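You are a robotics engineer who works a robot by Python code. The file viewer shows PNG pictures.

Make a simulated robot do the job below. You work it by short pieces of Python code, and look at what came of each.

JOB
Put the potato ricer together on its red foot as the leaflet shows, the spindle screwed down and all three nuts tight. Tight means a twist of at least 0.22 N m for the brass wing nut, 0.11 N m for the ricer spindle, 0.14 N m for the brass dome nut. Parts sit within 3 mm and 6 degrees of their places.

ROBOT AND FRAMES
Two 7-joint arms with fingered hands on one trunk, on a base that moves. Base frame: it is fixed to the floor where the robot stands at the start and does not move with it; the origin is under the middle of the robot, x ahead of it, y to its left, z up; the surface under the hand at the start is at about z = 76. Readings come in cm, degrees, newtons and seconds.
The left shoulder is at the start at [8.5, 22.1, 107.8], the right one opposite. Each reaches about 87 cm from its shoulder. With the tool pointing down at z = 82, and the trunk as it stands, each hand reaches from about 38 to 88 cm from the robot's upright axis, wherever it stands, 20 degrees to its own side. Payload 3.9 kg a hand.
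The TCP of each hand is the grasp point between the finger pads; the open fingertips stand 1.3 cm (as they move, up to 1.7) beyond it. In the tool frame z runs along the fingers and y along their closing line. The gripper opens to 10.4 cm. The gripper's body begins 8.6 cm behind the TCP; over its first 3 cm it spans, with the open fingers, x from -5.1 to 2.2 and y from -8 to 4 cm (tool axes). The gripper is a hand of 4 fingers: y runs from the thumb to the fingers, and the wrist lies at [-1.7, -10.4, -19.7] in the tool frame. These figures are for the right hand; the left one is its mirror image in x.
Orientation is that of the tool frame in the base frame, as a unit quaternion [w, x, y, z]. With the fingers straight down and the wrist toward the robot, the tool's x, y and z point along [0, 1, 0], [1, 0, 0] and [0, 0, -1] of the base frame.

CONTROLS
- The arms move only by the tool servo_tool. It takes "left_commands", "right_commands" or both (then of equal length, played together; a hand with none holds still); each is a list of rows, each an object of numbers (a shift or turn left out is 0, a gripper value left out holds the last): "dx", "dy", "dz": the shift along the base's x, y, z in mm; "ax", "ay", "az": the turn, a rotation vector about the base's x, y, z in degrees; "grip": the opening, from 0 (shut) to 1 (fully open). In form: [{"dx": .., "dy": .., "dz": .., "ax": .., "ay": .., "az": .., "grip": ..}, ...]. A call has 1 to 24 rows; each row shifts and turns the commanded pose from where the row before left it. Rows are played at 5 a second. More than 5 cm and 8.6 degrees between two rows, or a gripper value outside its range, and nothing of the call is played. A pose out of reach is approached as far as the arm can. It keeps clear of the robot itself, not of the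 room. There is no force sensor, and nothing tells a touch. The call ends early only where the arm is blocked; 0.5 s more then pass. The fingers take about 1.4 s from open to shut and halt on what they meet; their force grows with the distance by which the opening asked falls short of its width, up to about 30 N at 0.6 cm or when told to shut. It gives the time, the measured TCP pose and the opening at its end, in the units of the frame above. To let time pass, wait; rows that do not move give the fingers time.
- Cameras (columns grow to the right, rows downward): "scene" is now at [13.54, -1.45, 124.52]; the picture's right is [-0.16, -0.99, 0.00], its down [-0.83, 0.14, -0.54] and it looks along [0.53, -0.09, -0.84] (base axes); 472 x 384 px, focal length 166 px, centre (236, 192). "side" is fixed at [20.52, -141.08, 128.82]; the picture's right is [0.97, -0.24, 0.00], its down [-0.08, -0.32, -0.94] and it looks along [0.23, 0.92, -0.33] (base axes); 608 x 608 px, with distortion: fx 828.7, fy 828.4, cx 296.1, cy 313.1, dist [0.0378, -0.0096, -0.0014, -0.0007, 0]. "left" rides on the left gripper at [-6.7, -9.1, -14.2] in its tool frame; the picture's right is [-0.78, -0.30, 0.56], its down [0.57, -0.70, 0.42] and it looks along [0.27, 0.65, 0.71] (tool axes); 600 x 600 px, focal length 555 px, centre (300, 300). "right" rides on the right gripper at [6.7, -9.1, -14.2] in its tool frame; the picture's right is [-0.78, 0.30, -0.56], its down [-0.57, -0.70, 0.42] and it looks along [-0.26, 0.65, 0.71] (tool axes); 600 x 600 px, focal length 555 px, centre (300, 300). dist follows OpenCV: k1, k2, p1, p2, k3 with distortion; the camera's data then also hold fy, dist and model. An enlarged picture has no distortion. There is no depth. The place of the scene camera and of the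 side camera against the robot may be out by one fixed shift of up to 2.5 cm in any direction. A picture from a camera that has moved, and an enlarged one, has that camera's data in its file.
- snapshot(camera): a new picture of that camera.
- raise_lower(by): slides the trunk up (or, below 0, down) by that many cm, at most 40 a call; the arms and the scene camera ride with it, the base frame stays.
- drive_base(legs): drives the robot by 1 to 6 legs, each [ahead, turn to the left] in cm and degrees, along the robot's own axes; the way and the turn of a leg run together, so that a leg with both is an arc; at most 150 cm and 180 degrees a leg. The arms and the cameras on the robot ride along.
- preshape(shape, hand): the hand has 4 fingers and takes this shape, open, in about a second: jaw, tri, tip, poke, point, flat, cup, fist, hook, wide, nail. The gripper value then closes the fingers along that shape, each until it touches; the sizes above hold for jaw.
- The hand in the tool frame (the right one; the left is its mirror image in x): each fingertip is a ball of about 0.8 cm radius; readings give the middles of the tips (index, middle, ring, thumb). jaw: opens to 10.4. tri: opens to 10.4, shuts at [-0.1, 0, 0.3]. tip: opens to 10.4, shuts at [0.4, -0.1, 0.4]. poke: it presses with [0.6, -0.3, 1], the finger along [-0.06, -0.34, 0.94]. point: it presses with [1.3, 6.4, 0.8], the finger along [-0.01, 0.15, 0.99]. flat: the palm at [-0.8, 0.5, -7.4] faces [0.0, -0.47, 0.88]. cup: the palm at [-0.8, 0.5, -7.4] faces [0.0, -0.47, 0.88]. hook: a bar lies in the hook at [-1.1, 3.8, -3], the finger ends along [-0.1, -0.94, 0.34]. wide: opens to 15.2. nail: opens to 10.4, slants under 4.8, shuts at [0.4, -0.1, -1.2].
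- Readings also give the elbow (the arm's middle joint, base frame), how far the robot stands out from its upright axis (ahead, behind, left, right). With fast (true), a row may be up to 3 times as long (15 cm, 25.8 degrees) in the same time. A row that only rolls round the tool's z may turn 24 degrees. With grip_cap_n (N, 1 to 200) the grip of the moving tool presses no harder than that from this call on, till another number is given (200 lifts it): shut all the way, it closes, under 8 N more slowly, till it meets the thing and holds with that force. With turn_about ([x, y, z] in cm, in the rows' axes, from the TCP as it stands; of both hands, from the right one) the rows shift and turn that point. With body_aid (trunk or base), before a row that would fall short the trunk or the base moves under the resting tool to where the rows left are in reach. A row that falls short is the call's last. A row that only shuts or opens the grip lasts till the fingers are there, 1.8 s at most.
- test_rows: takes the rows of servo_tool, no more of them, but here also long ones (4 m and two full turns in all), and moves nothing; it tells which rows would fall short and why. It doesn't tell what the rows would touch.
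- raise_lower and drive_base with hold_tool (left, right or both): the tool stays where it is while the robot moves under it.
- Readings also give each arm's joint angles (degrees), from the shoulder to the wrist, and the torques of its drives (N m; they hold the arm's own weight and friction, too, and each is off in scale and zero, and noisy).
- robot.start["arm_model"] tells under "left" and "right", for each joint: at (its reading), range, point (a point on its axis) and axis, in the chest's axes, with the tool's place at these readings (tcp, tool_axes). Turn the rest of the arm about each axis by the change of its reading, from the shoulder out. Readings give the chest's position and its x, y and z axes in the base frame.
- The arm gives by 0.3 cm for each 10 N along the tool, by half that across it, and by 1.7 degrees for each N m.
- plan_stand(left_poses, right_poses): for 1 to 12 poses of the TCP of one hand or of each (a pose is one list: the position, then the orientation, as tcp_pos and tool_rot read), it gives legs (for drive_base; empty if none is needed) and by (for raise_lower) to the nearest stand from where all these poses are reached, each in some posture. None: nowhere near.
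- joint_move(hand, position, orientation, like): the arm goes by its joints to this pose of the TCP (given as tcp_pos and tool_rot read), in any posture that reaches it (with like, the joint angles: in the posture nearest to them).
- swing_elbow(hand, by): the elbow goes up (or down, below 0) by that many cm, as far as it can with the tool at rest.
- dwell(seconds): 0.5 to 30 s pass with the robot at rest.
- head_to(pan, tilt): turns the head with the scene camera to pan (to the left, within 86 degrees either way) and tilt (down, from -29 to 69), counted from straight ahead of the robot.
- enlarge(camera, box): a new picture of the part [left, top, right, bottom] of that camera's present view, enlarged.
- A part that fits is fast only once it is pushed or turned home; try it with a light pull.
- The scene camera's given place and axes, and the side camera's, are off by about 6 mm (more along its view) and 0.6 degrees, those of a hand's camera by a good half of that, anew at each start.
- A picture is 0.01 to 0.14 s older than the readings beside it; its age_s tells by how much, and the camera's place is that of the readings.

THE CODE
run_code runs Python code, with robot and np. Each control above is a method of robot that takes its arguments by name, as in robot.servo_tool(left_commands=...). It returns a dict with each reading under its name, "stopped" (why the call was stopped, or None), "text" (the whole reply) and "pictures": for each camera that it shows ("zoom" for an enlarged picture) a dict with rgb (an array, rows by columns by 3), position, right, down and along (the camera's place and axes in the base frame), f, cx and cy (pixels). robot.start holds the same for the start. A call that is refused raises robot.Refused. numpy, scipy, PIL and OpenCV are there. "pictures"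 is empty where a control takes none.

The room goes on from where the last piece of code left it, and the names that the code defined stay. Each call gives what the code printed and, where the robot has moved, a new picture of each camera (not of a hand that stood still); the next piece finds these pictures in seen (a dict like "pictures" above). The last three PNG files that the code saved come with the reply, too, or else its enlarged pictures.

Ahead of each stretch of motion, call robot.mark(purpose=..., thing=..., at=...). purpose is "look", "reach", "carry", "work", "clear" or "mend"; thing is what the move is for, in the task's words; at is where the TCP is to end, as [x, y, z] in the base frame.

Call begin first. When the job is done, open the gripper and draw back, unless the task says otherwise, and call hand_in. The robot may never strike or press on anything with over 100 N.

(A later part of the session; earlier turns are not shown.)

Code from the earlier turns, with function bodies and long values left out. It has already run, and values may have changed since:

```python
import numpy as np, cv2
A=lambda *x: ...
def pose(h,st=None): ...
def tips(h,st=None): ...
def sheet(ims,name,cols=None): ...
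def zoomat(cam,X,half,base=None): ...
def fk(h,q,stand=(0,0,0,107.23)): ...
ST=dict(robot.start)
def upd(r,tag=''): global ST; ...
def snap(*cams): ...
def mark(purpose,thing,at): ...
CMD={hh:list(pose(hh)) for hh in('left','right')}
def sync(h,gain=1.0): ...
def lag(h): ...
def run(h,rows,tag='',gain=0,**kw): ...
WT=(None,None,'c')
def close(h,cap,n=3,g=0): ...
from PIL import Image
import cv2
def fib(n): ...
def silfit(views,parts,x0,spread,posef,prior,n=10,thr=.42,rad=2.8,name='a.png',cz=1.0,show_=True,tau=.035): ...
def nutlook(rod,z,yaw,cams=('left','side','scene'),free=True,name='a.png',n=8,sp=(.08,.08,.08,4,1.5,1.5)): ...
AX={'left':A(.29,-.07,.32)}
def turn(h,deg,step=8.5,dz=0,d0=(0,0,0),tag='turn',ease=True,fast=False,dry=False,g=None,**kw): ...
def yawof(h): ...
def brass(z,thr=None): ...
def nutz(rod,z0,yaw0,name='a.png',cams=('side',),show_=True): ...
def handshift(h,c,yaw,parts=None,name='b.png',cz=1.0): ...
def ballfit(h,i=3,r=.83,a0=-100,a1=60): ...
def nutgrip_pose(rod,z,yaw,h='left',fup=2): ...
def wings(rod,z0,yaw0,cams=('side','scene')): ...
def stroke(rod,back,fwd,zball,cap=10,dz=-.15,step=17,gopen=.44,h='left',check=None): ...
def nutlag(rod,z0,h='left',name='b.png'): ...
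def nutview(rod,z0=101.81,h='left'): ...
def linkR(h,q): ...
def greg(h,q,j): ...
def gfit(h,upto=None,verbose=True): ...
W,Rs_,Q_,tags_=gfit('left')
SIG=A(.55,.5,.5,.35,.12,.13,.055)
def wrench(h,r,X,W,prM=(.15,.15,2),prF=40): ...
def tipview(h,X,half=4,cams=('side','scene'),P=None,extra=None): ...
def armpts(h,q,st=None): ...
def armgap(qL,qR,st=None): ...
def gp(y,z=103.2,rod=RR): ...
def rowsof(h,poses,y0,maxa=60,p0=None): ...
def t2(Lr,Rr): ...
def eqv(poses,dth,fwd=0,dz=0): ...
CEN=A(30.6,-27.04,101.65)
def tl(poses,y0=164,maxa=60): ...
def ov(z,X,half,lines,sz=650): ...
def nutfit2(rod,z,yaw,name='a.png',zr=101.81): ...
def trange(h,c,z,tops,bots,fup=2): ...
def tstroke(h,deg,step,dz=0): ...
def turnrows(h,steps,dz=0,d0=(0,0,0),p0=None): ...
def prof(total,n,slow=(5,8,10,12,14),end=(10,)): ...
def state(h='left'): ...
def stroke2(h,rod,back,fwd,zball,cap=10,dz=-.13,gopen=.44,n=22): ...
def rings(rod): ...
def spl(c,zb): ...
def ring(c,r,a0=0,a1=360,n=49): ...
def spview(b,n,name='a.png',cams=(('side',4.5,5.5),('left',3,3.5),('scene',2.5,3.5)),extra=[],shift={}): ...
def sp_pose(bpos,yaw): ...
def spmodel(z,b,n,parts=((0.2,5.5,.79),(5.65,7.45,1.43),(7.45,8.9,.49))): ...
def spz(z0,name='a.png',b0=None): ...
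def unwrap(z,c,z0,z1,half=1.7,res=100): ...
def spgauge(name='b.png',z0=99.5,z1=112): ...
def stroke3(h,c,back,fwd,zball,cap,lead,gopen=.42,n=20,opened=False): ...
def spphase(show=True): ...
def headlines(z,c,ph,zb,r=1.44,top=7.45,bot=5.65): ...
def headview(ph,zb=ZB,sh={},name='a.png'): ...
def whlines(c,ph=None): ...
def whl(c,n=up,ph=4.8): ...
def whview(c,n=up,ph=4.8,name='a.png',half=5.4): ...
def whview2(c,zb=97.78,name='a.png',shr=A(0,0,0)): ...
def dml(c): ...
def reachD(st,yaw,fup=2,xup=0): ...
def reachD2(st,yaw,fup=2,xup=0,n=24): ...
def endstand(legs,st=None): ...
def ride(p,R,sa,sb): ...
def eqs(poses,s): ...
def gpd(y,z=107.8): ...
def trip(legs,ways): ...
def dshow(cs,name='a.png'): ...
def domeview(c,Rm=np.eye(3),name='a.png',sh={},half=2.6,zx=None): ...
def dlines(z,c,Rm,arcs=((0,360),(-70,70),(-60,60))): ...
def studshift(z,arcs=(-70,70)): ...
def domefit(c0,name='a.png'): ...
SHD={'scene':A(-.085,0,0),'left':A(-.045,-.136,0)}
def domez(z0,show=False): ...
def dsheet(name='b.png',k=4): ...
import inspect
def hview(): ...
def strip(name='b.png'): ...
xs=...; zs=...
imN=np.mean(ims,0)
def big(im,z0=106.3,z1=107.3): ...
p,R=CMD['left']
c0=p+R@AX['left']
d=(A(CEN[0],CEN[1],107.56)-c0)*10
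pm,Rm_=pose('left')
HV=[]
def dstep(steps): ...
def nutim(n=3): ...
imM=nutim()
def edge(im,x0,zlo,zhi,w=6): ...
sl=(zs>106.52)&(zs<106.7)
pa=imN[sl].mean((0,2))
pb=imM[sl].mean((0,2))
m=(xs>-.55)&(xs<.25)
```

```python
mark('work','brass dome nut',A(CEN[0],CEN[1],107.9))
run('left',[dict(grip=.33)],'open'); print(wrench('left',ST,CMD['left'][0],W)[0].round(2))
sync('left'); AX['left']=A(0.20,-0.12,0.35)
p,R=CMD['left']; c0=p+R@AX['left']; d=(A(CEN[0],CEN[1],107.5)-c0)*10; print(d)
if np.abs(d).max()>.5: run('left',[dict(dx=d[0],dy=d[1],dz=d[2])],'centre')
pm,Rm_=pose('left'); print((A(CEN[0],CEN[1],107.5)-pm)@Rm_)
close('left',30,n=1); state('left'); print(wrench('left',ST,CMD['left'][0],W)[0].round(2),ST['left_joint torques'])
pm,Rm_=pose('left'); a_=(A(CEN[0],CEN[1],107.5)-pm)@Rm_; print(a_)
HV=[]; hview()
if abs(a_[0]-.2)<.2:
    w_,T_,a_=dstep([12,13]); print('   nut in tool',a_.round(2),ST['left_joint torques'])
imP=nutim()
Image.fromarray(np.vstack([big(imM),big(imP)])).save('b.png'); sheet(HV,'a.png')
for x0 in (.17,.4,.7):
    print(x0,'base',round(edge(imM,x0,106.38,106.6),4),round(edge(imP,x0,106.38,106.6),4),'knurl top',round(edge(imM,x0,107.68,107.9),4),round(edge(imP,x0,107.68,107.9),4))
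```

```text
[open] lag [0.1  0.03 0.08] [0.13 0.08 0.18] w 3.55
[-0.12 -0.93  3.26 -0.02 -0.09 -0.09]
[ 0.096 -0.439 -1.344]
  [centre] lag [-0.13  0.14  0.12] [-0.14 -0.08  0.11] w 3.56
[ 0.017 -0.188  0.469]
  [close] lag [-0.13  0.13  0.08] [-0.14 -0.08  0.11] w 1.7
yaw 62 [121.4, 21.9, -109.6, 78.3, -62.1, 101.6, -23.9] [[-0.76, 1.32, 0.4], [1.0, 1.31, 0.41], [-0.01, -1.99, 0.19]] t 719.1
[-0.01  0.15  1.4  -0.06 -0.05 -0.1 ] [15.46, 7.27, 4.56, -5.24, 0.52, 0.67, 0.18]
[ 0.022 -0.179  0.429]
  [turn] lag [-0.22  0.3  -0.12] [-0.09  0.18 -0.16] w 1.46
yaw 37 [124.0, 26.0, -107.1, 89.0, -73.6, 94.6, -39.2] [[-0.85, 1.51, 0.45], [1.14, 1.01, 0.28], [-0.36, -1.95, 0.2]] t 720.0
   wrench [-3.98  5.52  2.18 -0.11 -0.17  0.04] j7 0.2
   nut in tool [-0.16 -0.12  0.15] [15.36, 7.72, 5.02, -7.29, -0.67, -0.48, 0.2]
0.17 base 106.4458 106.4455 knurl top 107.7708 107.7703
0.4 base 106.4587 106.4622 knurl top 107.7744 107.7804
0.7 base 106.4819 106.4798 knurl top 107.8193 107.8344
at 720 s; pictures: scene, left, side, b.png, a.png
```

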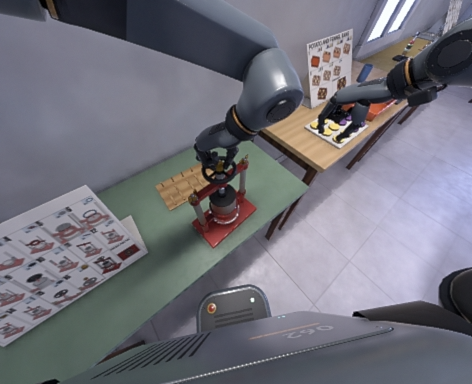

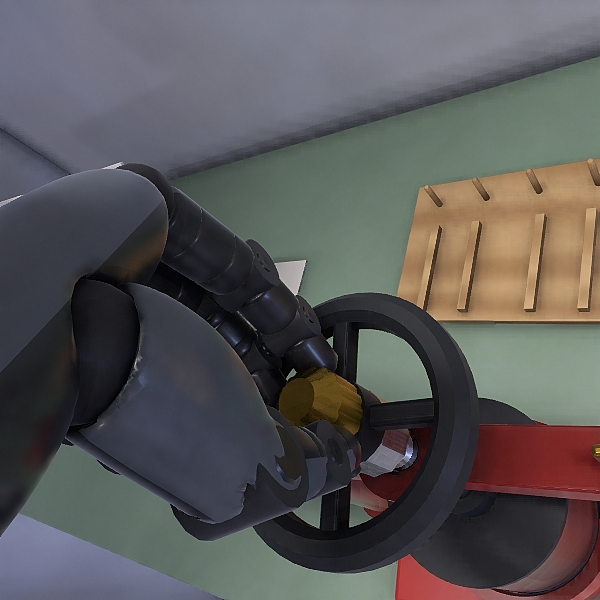

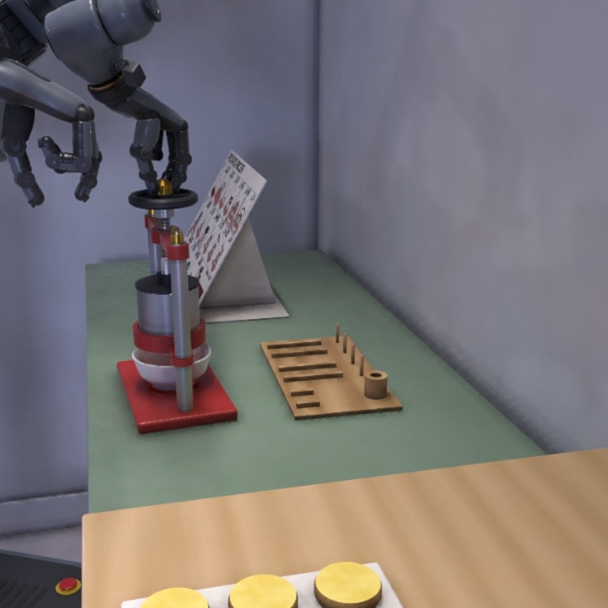

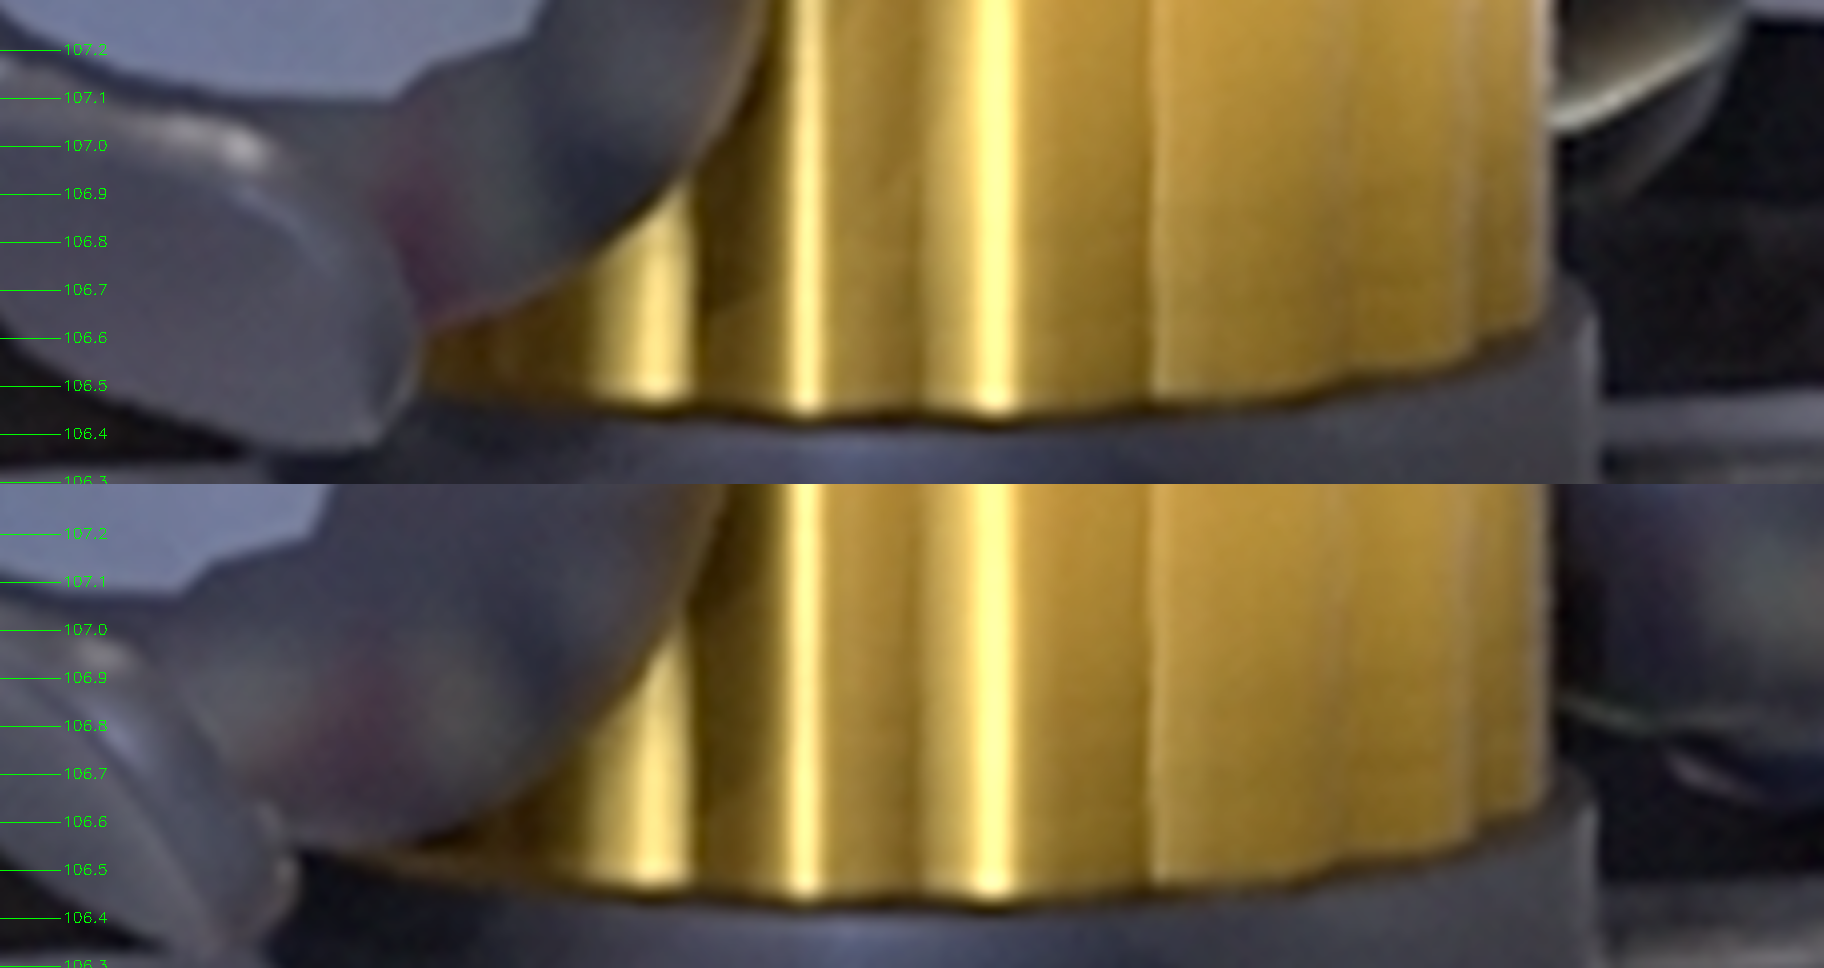

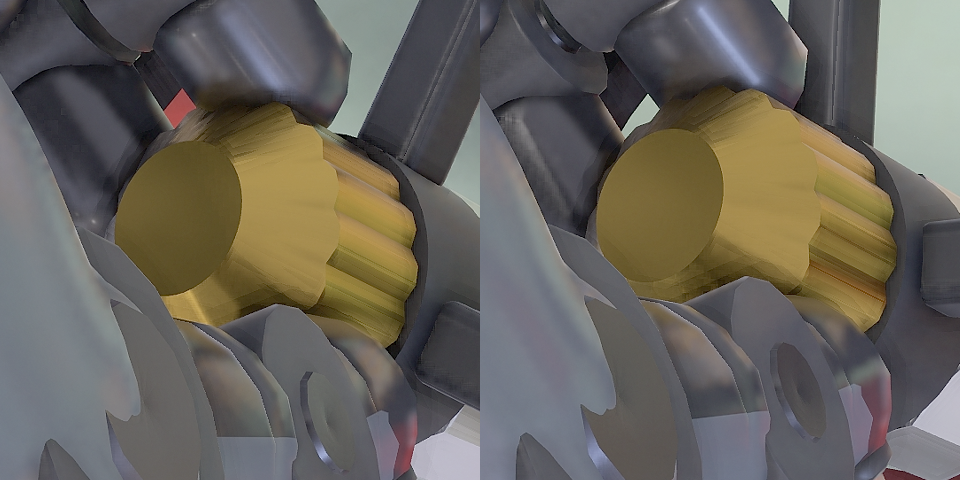

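```python
for k in range(3):
    r=robot.snapshot(camera='side')
    print([k_ for k_ in r.keys()][:30] if k==0 else '')
    if 'left_fingertips' in r: print(r['time'],r['left_fingertips'],r['left_joint torques'],r['left_tcp_pos'])
print(len(WT) if 'WT' in globals() else None, type(WT), SIG)
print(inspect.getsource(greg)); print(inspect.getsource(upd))
```

```text
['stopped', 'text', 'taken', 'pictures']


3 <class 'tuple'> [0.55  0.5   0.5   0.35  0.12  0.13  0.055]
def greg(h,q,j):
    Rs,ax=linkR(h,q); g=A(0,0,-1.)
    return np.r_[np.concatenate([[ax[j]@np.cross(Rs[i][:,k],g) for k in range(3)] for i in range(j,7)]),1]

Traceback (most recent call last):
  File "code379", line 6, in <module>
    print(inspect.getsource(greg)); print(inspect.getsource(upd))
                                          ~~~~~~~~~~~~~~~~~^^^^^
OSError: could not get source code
at 720 s; pictures: none, as the robot has not moved
```

```python
RS=[]
for k in range(3):
    r=robot.dwell(seconds=0.5); RS.append(r)
    print(r['time'],[r['left_fingertips'][i] for i in (0,1,3)],r['left_joint torques'],r['left_tcp_pos'],wrench('left',r,A(CEN[0],CEN[1],107.5),W)[0].round(2))
q=A(*r['left_joint angles']); cp=A(*r['chest position']); hd=r['robot x, y, heading'][2]
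p_,R_,P_,AXs_=fk('left',q,(cp[0],cp[1],hd,cp[2]))
print(np.array(AXs_).round(2)); print((np.array(P_)-p_).round(1))
```

```text
720.5 [[-0.85, 1.51, 0.45], [1.14, 1.01, 0.28], [-0.2, -1.76, 0.22]] [15.34, 7.42, 4.95, -6.92, -0.67, -0.33, 0.22] [30.59, -26.85, 107.74] [-3.65  4.71  2.37 -0.1  -0.1   0.05]
721.0 [[-0.85, 1.51, 0.45], [1.14, 1.01, 0.28], [-0.2, -1.76, 0.22]] [15.49, 7.65, 5.32, -6.76, -0.7, -0.34, 0.22] [30.58, -26.85, 107.74] [-3.45  4.67  1.91 -0.06 -0.08  0.09]
721.5 [[-0.85, 1.51, 0.45], [1.14, 1.01, 0.28], [0.03, -1.81, 0.11]] [15.46, 7.6, 5.14, -6.64, -0.77, -0.38, 0.21] [30.58, -26.86, 107.75] [-3.66  4.62  2.37 -0.05 -0.06  0.12]
[[-0.46 -0.84 -0.3 ]
 [-0.61  0.05  0.79]
 [-0.71  0.41 -0.57]
 [ 0.69  0.22 -0.69]
 [ 0.15  0.89  0.42]
 [ 0.88 -0.32  0.36]
 [-0.47 -0.39  0.79]]
[[-25.2  34.2  16.2]
 [-20.8  38.6  19.2]
 [-14.6  35.1  24.2]
 [ -0.8  24.1  34.5]
 [ -0.2  13.2  31.6]
 [ -9.1  -5.6  19.6]
 [ -6.5  -3.4  15.3]]
at 722 s; pictures: scene, side
```

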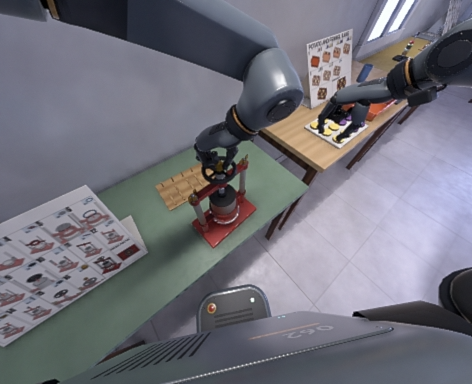

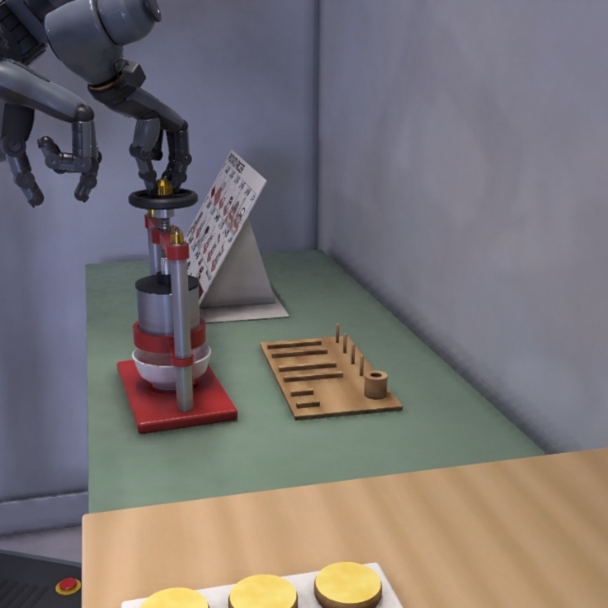

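```python
upd(RS[-1],'dwell')
hview()
a,b=np.array(HV[-2]).astype(float),np.array(HV[-1]).astype(float)
sheet([HV[-2],HV[-1],Image.fromarray(np.clip(128+2*(a-b),0,255).astype('uint8'))],'a.png')
ga,gb=[cv2.cvtColor(x.astype('uint8'),cv2.COLOR_RGB2GRAY) for x in (a,b)]
for nm,(x0,y0,x1,y1) in dict(thumb=(260,320,380,450),nut=(120,120,260,270),index=(170,10,330,80),spoke=(420,200,470,330)).items():
    res=cv2.matchTemplate(gb,ga[y0:y1,x0:x1],cv2.TM_CCOEFF_NORMED); _,mx,_,loc=cv2.minMaxLoc(res); print(nm,round(mx,2),loc[0]-x0,loc[1]-y0)
print(480/4.4,'px/cm at nut')
```

```text
thumb 0.88 -18 18
nut 0.97 2 10
index 0.98 3 10
spoke 0.97 3 11
109.09090909090908 px/cm at nut
at 722 s; pictures: a.png
```

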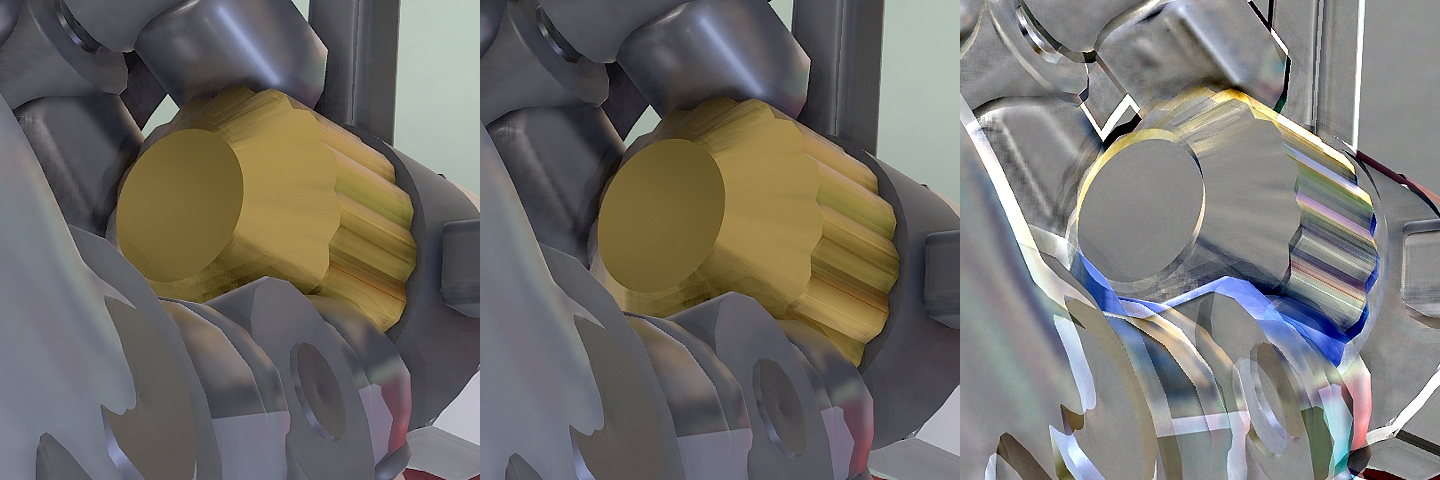

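```python
p,R=CMD['left']; xt=R[:,0].copy(); xt[2]=0
print('cmd axis',p+R@AX['left'],lag('left'))
# force-free pose had the nut at tool x=0.02, y=-0.18; turn about x=0.20 and bring that point over the stud
AX['left']=A(0.20,-0.15,0.35)
rows=turnrows('left',-A(22,23),d0=tuple(-0.2*xt))
print(robot.test_rows(left_commands=rows)['text'].split('\n')[0])
mark('work','brass dome nut',A(CEN[0],CEN[1],107.8))
run('left',rows,'twist',fast=True); state('left'); hview()
print(wrench('left',ST,A(CEN[0],CEN[1],107.5),W)[0].round(2),ST['left_joint torques'])
pm,Rm_=pose('left'); print((A(CEN[0],CEN[1],107.5)-pm)@Rm_)
imQ=nutim()
Image.fromarray(np.vstack([big(imP),big(imQ)])).save('b.png'); sheet(HV[-3:],'a.png')
for x0 in (-.22,.17):
    print(x0,'base',round(edge(imP,x0,106.38,106.6),4),round(edge(imQ,x0,106.38,106.6),4),'knurl top',round(edge(imP,x0,107.68,107.9),4),round(edge(imQ,x0,107.68,107.9),4))
```

```text
cmd axis [ 30.6   -27.04  107.496] (array([-0.24 ,  0.276, -0.091]), array([0.009, 0.124, 0.091]))
every row is in reach
  [twist] lag [ 0.77  1.12 -0.14] [0.51 0.06 0.37] w 0.37
yaw 352 [126.3, 38.5, -105.5, 107.8, -92.3, 75.8, -67.4] [[-0.73, 0.72, 0.38], [1.18, 0.41, 0.14], [0.96, -0.4, -0.18]] t 722.5
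[11.55 19.96  6.45  0.02 -0.21  0.13] [14.99, 1.23, 12.91, -5.16, 1.09, -5.23, 0.72]
[-0.845 -0.882  0.163]
-0.22 base 106.4491 106.4421 knurl top 107.762 107.7455
0.17 base 106.4455 106.4415 knurl top 107.7703 107.7499
at 722 s; pictures: scene, right, left, side, b.png, a.png
```

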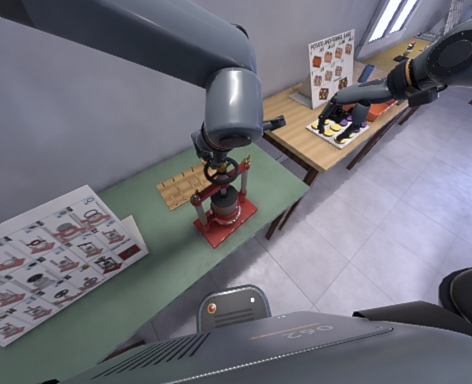

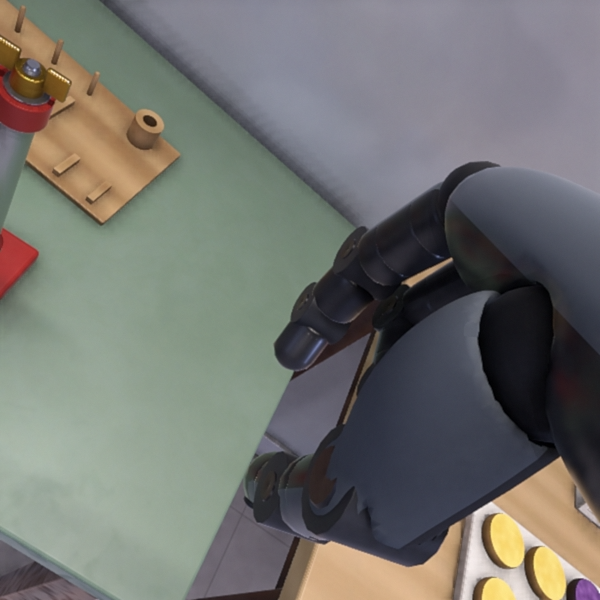

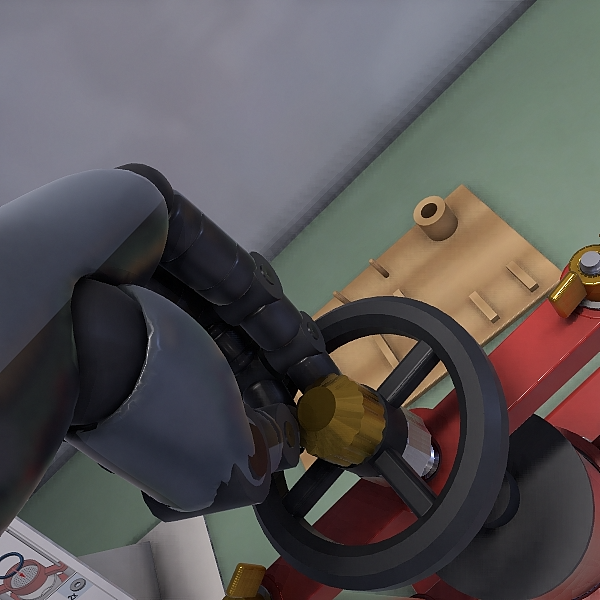

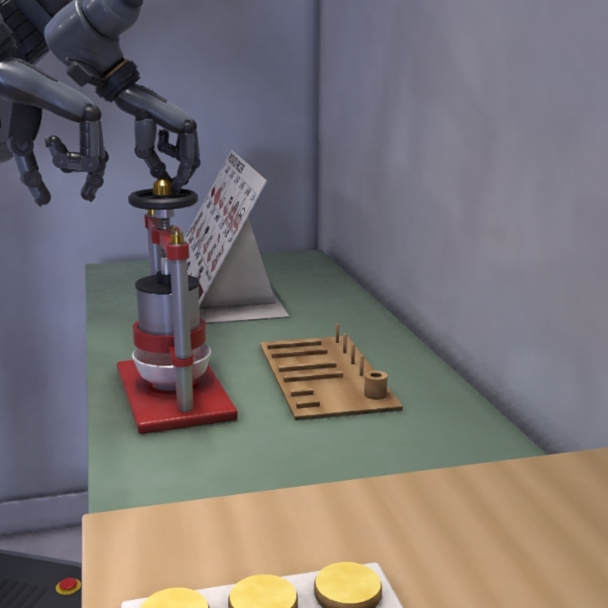

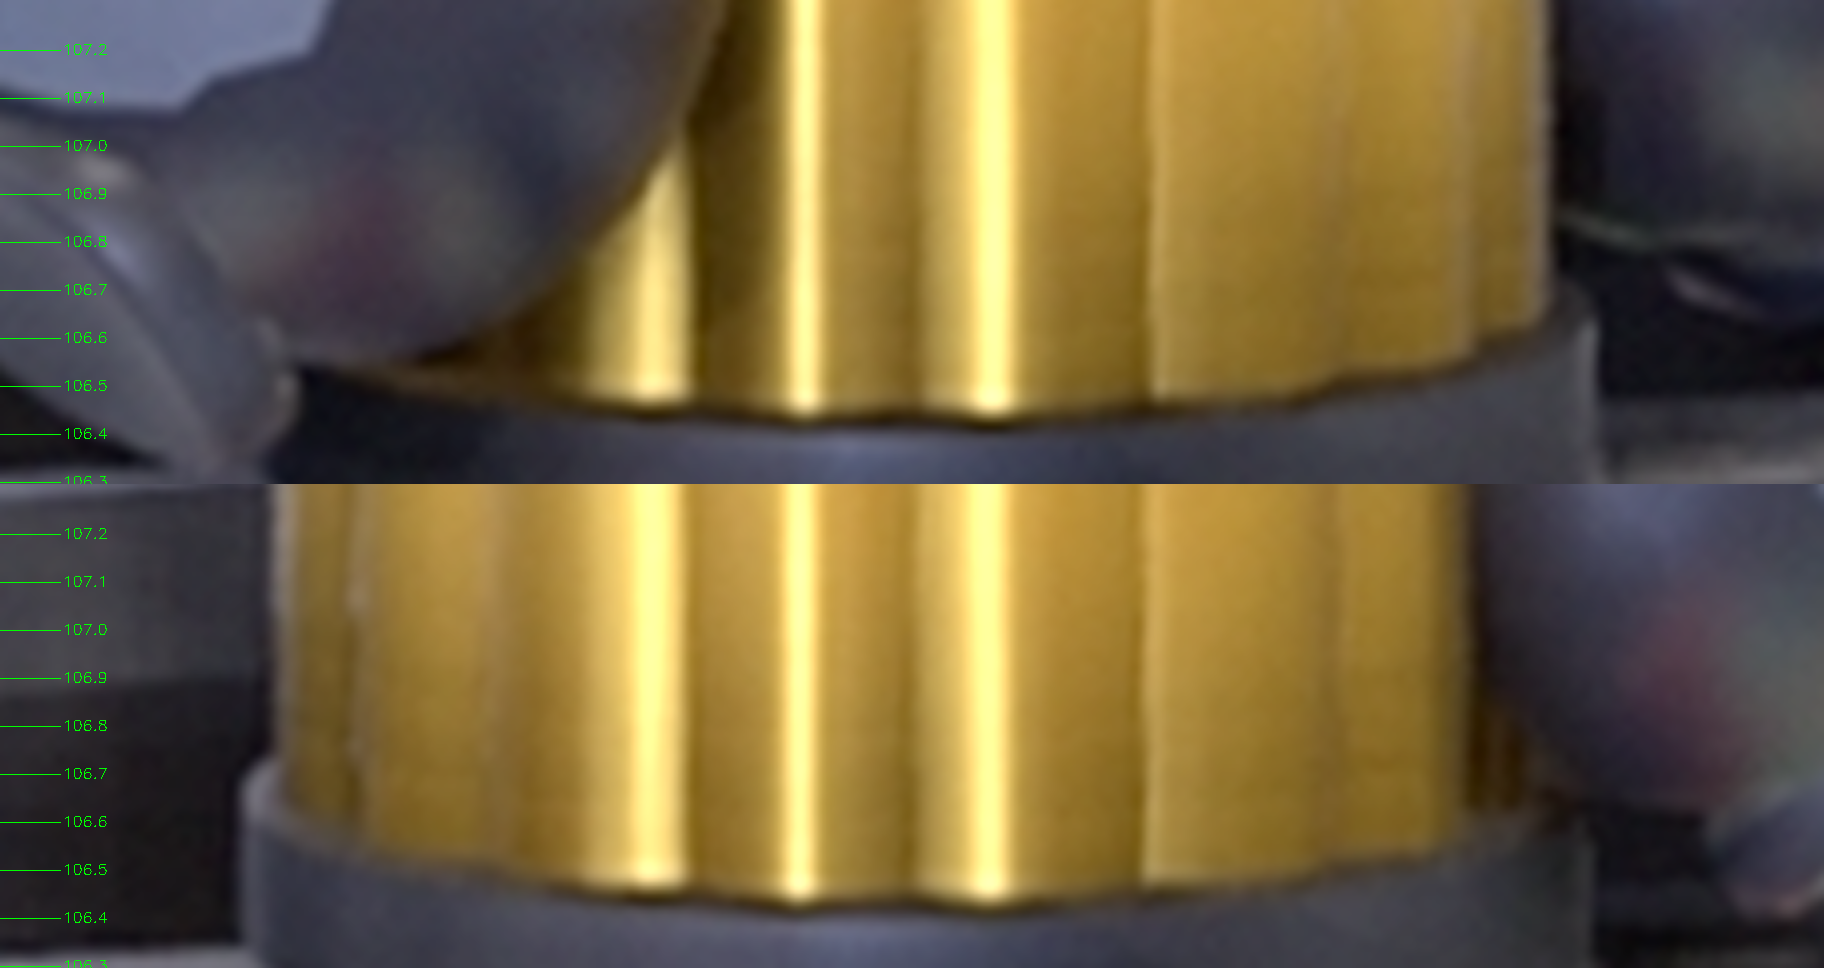

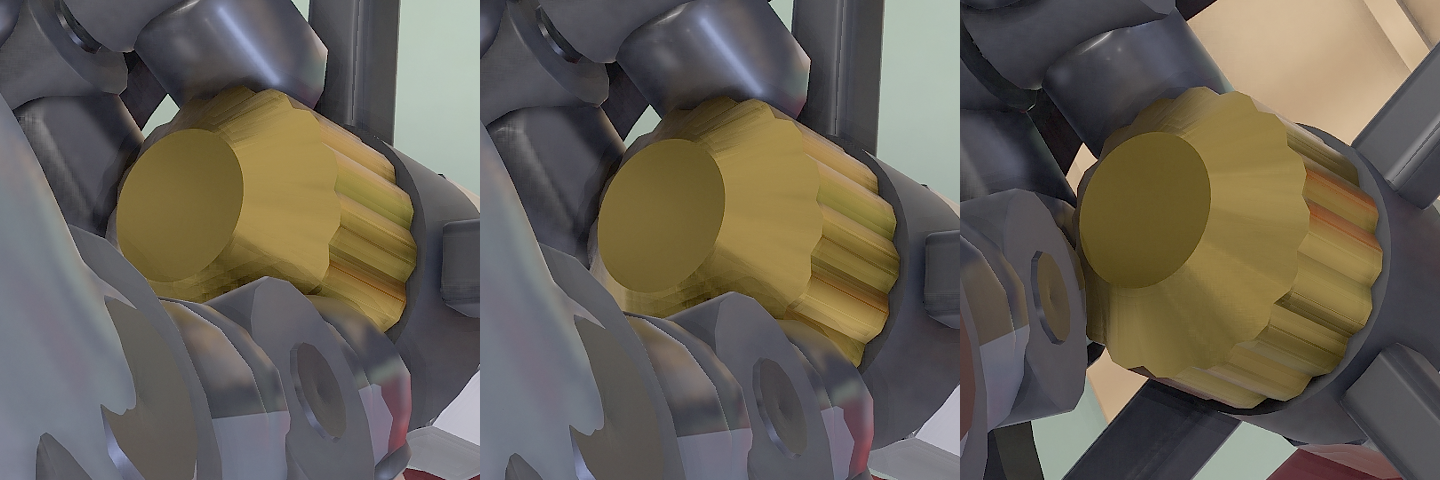

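```python
mark('mend','brass dome nut',A(CEN[0],CEN[1],107.8))
print(ST['robot x, y, heading'],ST['chest position'],ST['right_tcp_pos'],RS[-1]['robot x, y, heading'],RS[-1]['chest position'],RS[-1]['right_tcp_pos'])
run('left',[dict(grip=.36)],'open'); state('left'); print(wrench('left',ST,A(CEN[0],CEN[1],107.5),W)[0].round(2),ST['left_joint torques'])
print(ST['robot x, y, heading'],ST['chest position'],ST['right_tcp_pos'])
pm,Rm_=pose('left'); print((A(CEN[0],CEN[1],107.5)-pm)@Rm_)
imR=nutim()
Image.fromarray(np.vstack([big(imN),big(imR)])).save('b.png')
for x0 in (-.22,.17):
    print(x0,'base',round(edge(imN,x0,106.38,106.6),4),round(edge(imR,x0,106.38,106.6),4),'knurl top',round(edge(imN,x0,107.68,107.9),4),round(edge(imR,x0,107.68,107.9),4))
domeview(A(CEN[0],CEN[1],106.67),sh=SHD)
```

```text
[-8.08, -2.65, -28.6] [-7.48, -2.24, 124.1] [18.35, -54.31, 112.26] [-8.11, -2.64, -28.8] [-7.96, -2.51, 123.99] [17.72, -54.59, 112.08]
  [open] lag [-0.09  0.17 -0.03] [-0.03  0.34 -0.13] w 3.88
yaw 352 [126.3, 38.0, -105.0, 107.5, -92.0, 75.4, -67.1] [[-0.9, 2.68, 0.47], [1.07, 2.61, 0.36], [0.01, -2.64, 0.31]] t 724.1
[-1.24  0.21  4.26 -0.07 -0.09 -0.14] [12.57, 5.38, 5.05, -4.73, 0.1, 0.31, 0.2]
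[-8.11, -2.64, -28.8] [-7.83, -2.67, 123.93] [17.9, -54.67, 112.02]
[ 0.204 -0.151  0.315]
-0.22 base 106.4428 106.4427 knurl top 107.7698 107.7618
0.17 base 106.4457 106.4457 knurl top 107.7712 107.7578
at 724 s; pictures: scene, right, left, side, b.png, a.png
```

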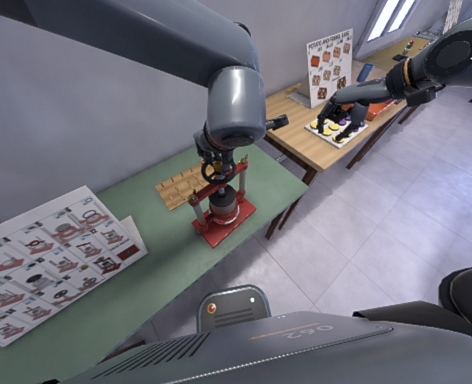

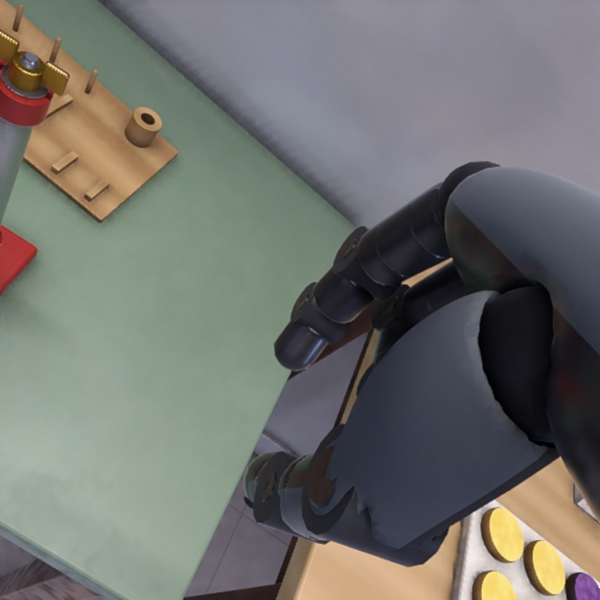

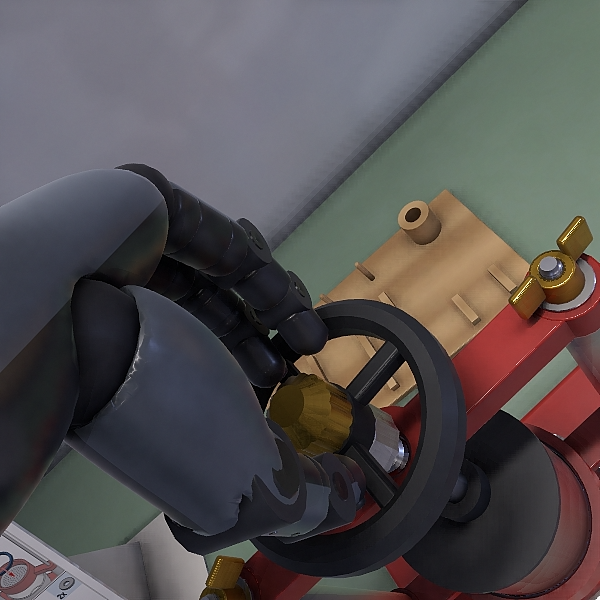

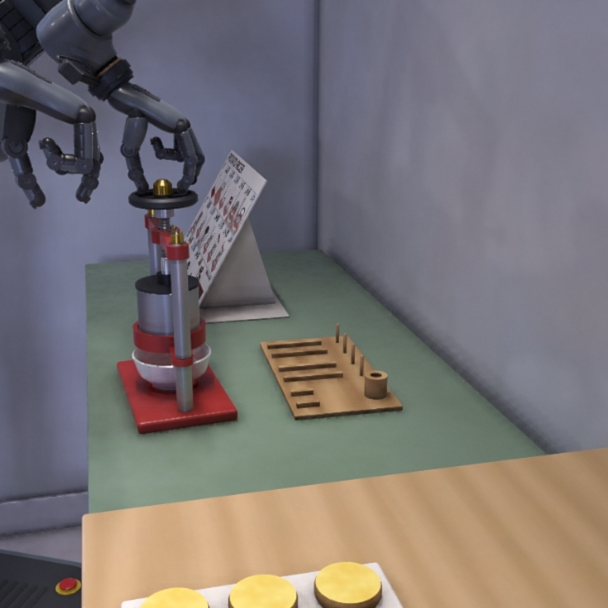

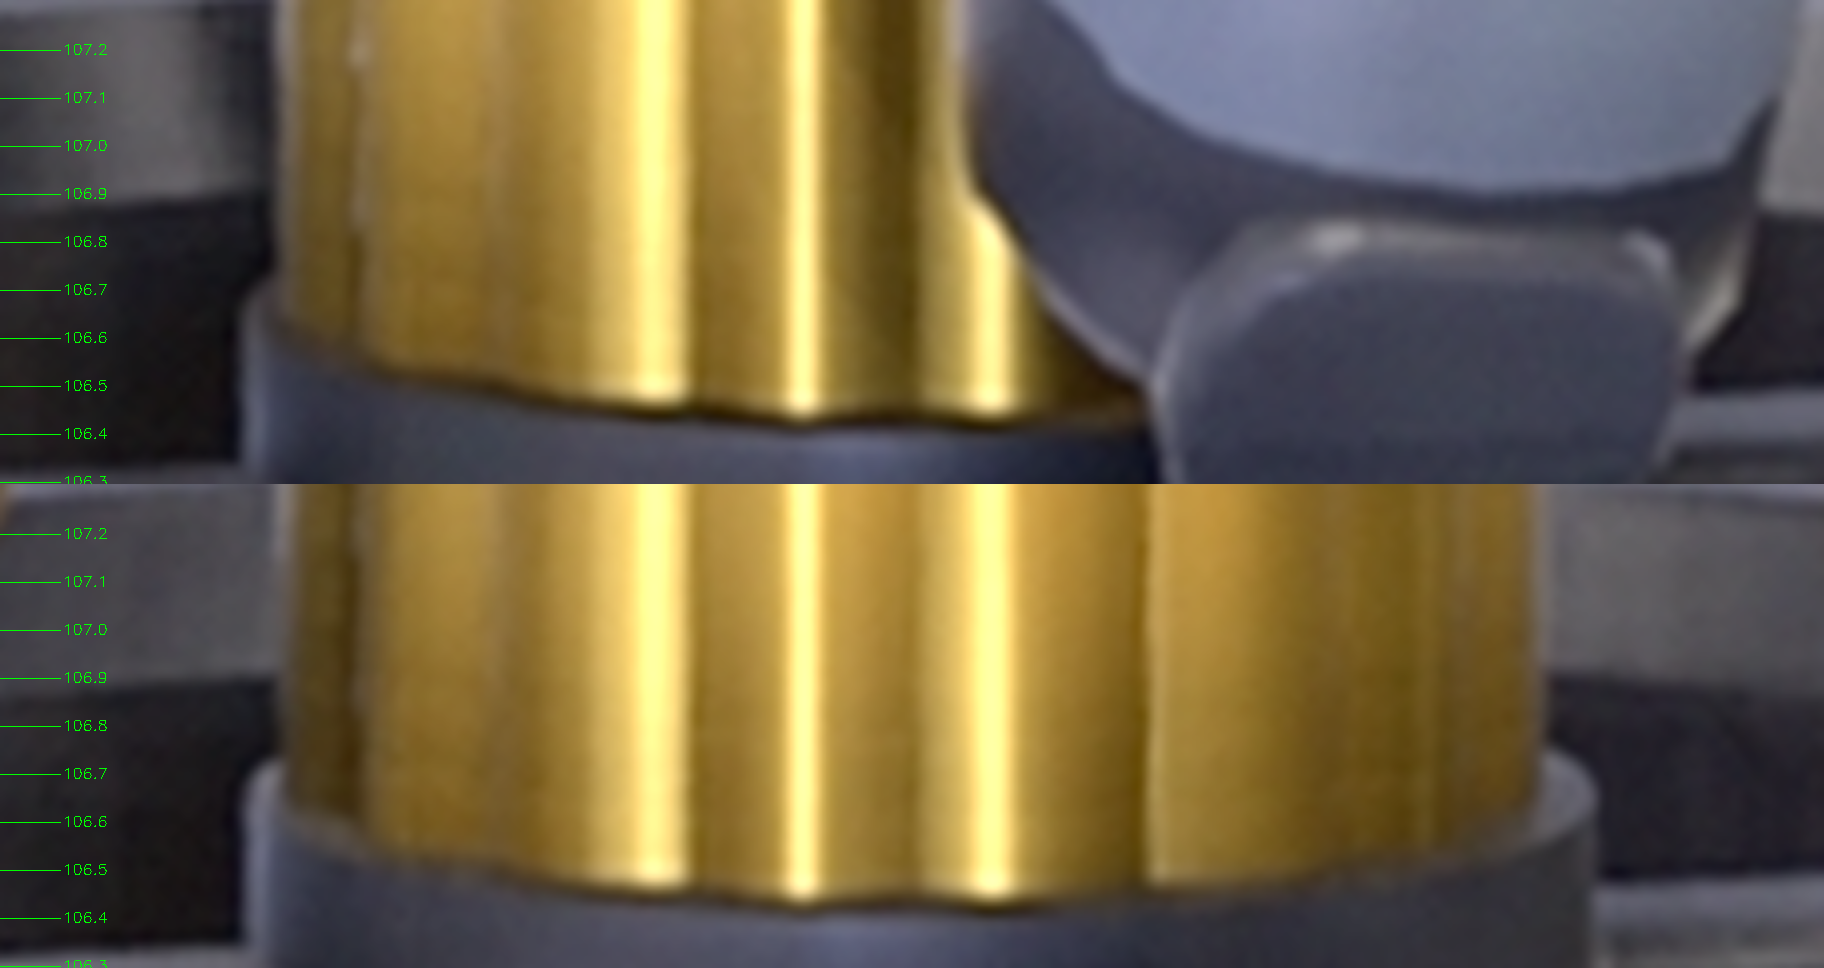

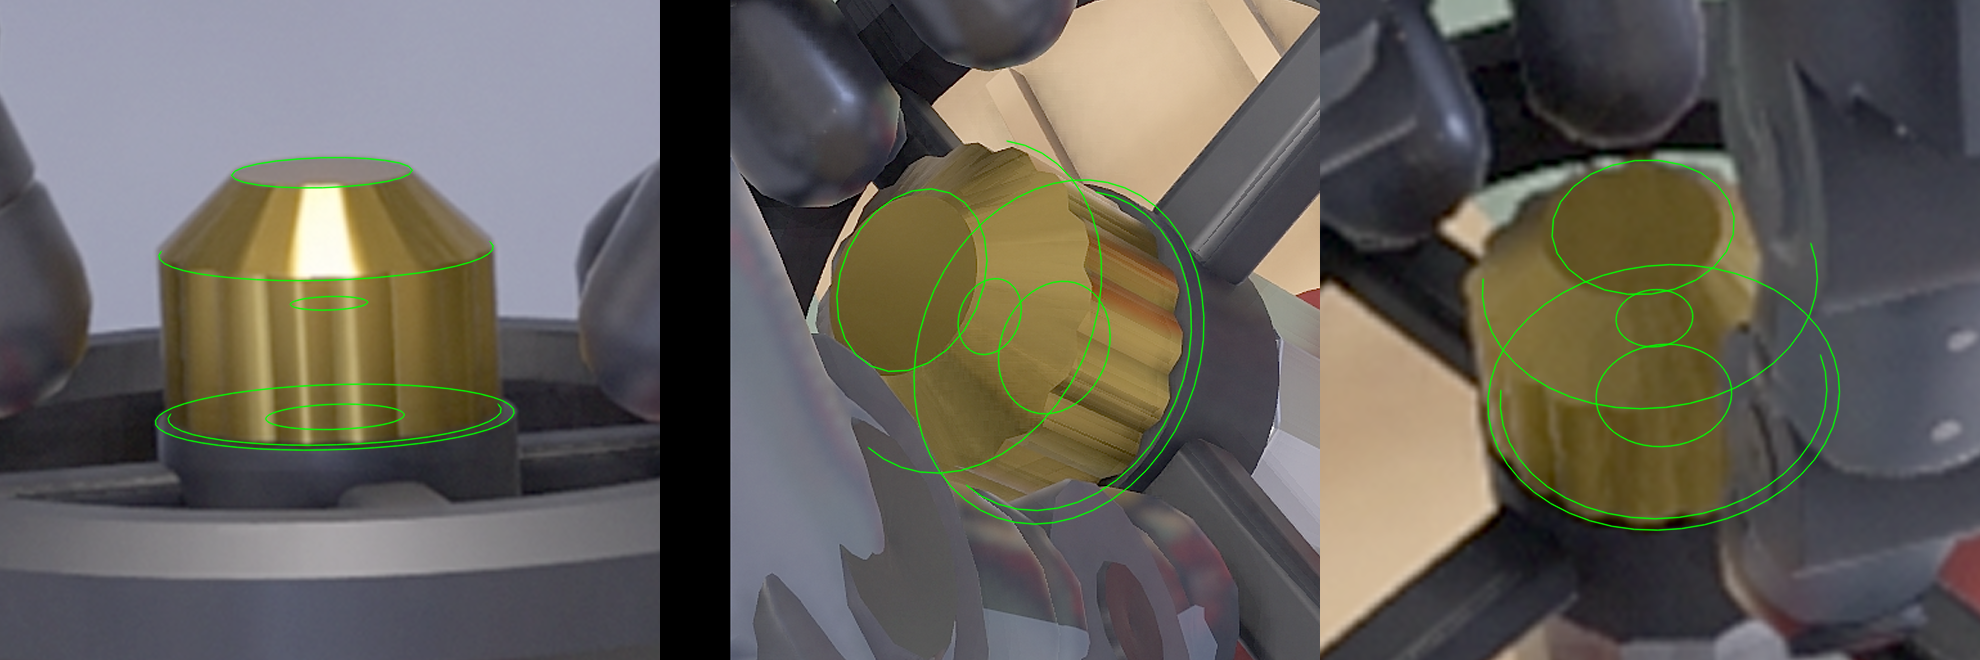

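```python
XN=A(CEN[0],CEN[1],107.5)
def rd(tag,n=1):
    ws=[wrench('left',ST,XN,W)[0]]; pm,Rm_=pose('left')
    print(tag,ST['time'],'w',ST['left_width'],'F tool',(ws[0][:3]@Rm_).round(1),'M',ws[0][3:].round(2),'nut',((XN-pm)@Rm_).round(2),[ST['left_fingertips'][i] for i in (0,1,3)],ST['left_joint torques'][4:])
mark('work','brass dome nut',A(CEN[0],CEN[1],107.8))
AX['left']=A(0.20,-0.15,0.35)
close('left',30,n=4); rd('closed'); HV=[]; hview()
pm,Rm_=pose('left')
if abs(((XN-pm)@Rm_)[0]-.2)<.2:
    run('left',turnrows('left',np.array([-16.])),'twist',fast=True); rd('twist'); hview()
sheet(HV,'a.png')
```

```text
[close] lag [-0.24  0.02 -0.1 ] [-0.03  0.34 -0.13] w 1.83
closed 726.2 w 1.83 F tool [-0.5 -2.7 -2. ] M [-0.12 -0.08 -0.15] nut [ 0.37 -0.02  0.25] [[-0.82, 1.3, 0.26], [1.06, 1.65, 0.33], [0.01, -1.74, 0.18]] [-0.27, 0.69, 0.19]
  [twist] lag [-0.16  0.01 -0.07] [ 0.13  0.36 -0.01] w 1.51
twist 726.9 w 1.51 F tool [-2.7 -3.5 -2.5] M [ 0.01 -0.1   0.16] nut [ 0.38 -0.16  0.28] [[-0.73, 1.2, 0.24], [1.09, 1.45, 0.35], [-0.32, -1.77, 0.32]] [-0.62, 0.62, -0.02]
at 727 s; pictures: scene, left, side, a.png
```

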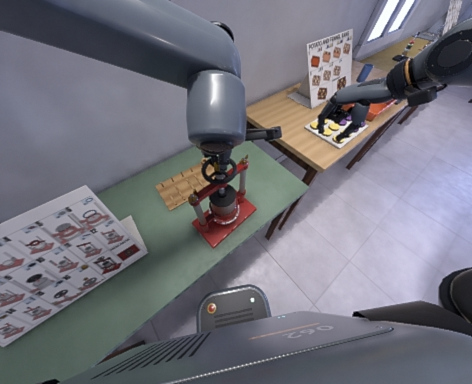

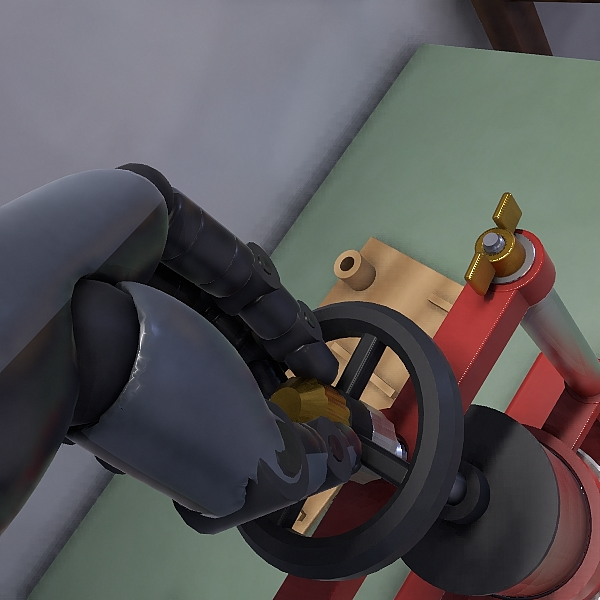

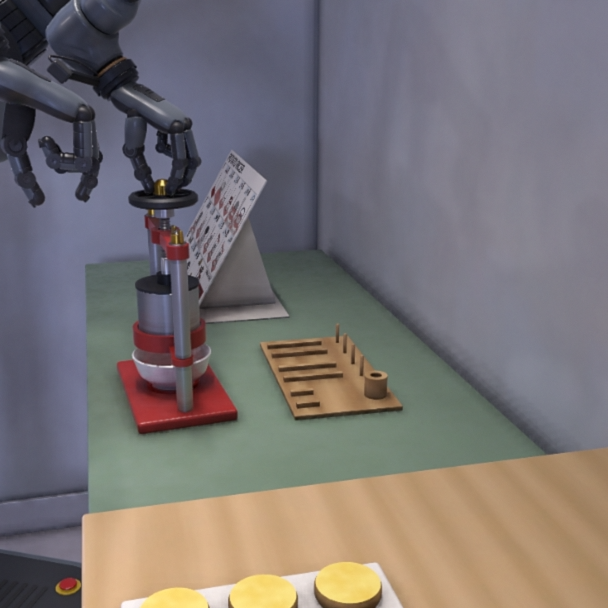

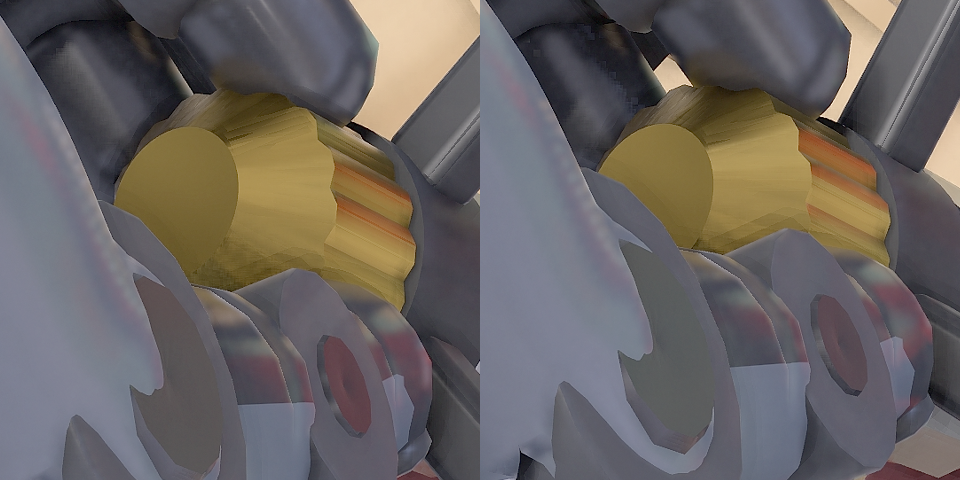

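```python
for k in range(3):
    upd(robot.dwell(seconds=0.5),'dwell'); rd('hold')
hview(); sheet(HV,'a.png')
```

```text
hold 727.4 w 1.37 F tool [-2.1 -4.1 -1.4] M [-0.05 -0.07  0.04] nut [ 0.3  -0.08  0.34] [[-0.73, 1.2, 0.24], [1.09, 1.45, 0.35], [-0.2, -1.71, 0.11]] [-0.75, 0.71, 0.06]
hold 727.9 w 1.37 F tool [-2.5 -3.6 -1.5] M [-0.02 -0.07  0.17] nut [ 0.3  -0.08  0.34] [[-0.73, 1.2, 0.24], [1.09, 1.45, 0.35], [-0.2, -1.71, 0.11]] [-0.73, 0.67, -0.04]
hold 728.4 w 1.36 F tool [-2.9 -4.  -1.6] M [-0.06 -0.07  0.13] nut [ 0.34 -0.08  0.33] [[-0.73, 1.2, 0.24], [1.09, 1.45, 0.35], [-0.2, -1.71, 0.11]] [-0.75, 0.84, -0.05]
at 728 s; pictures: scene, side, a.png
```

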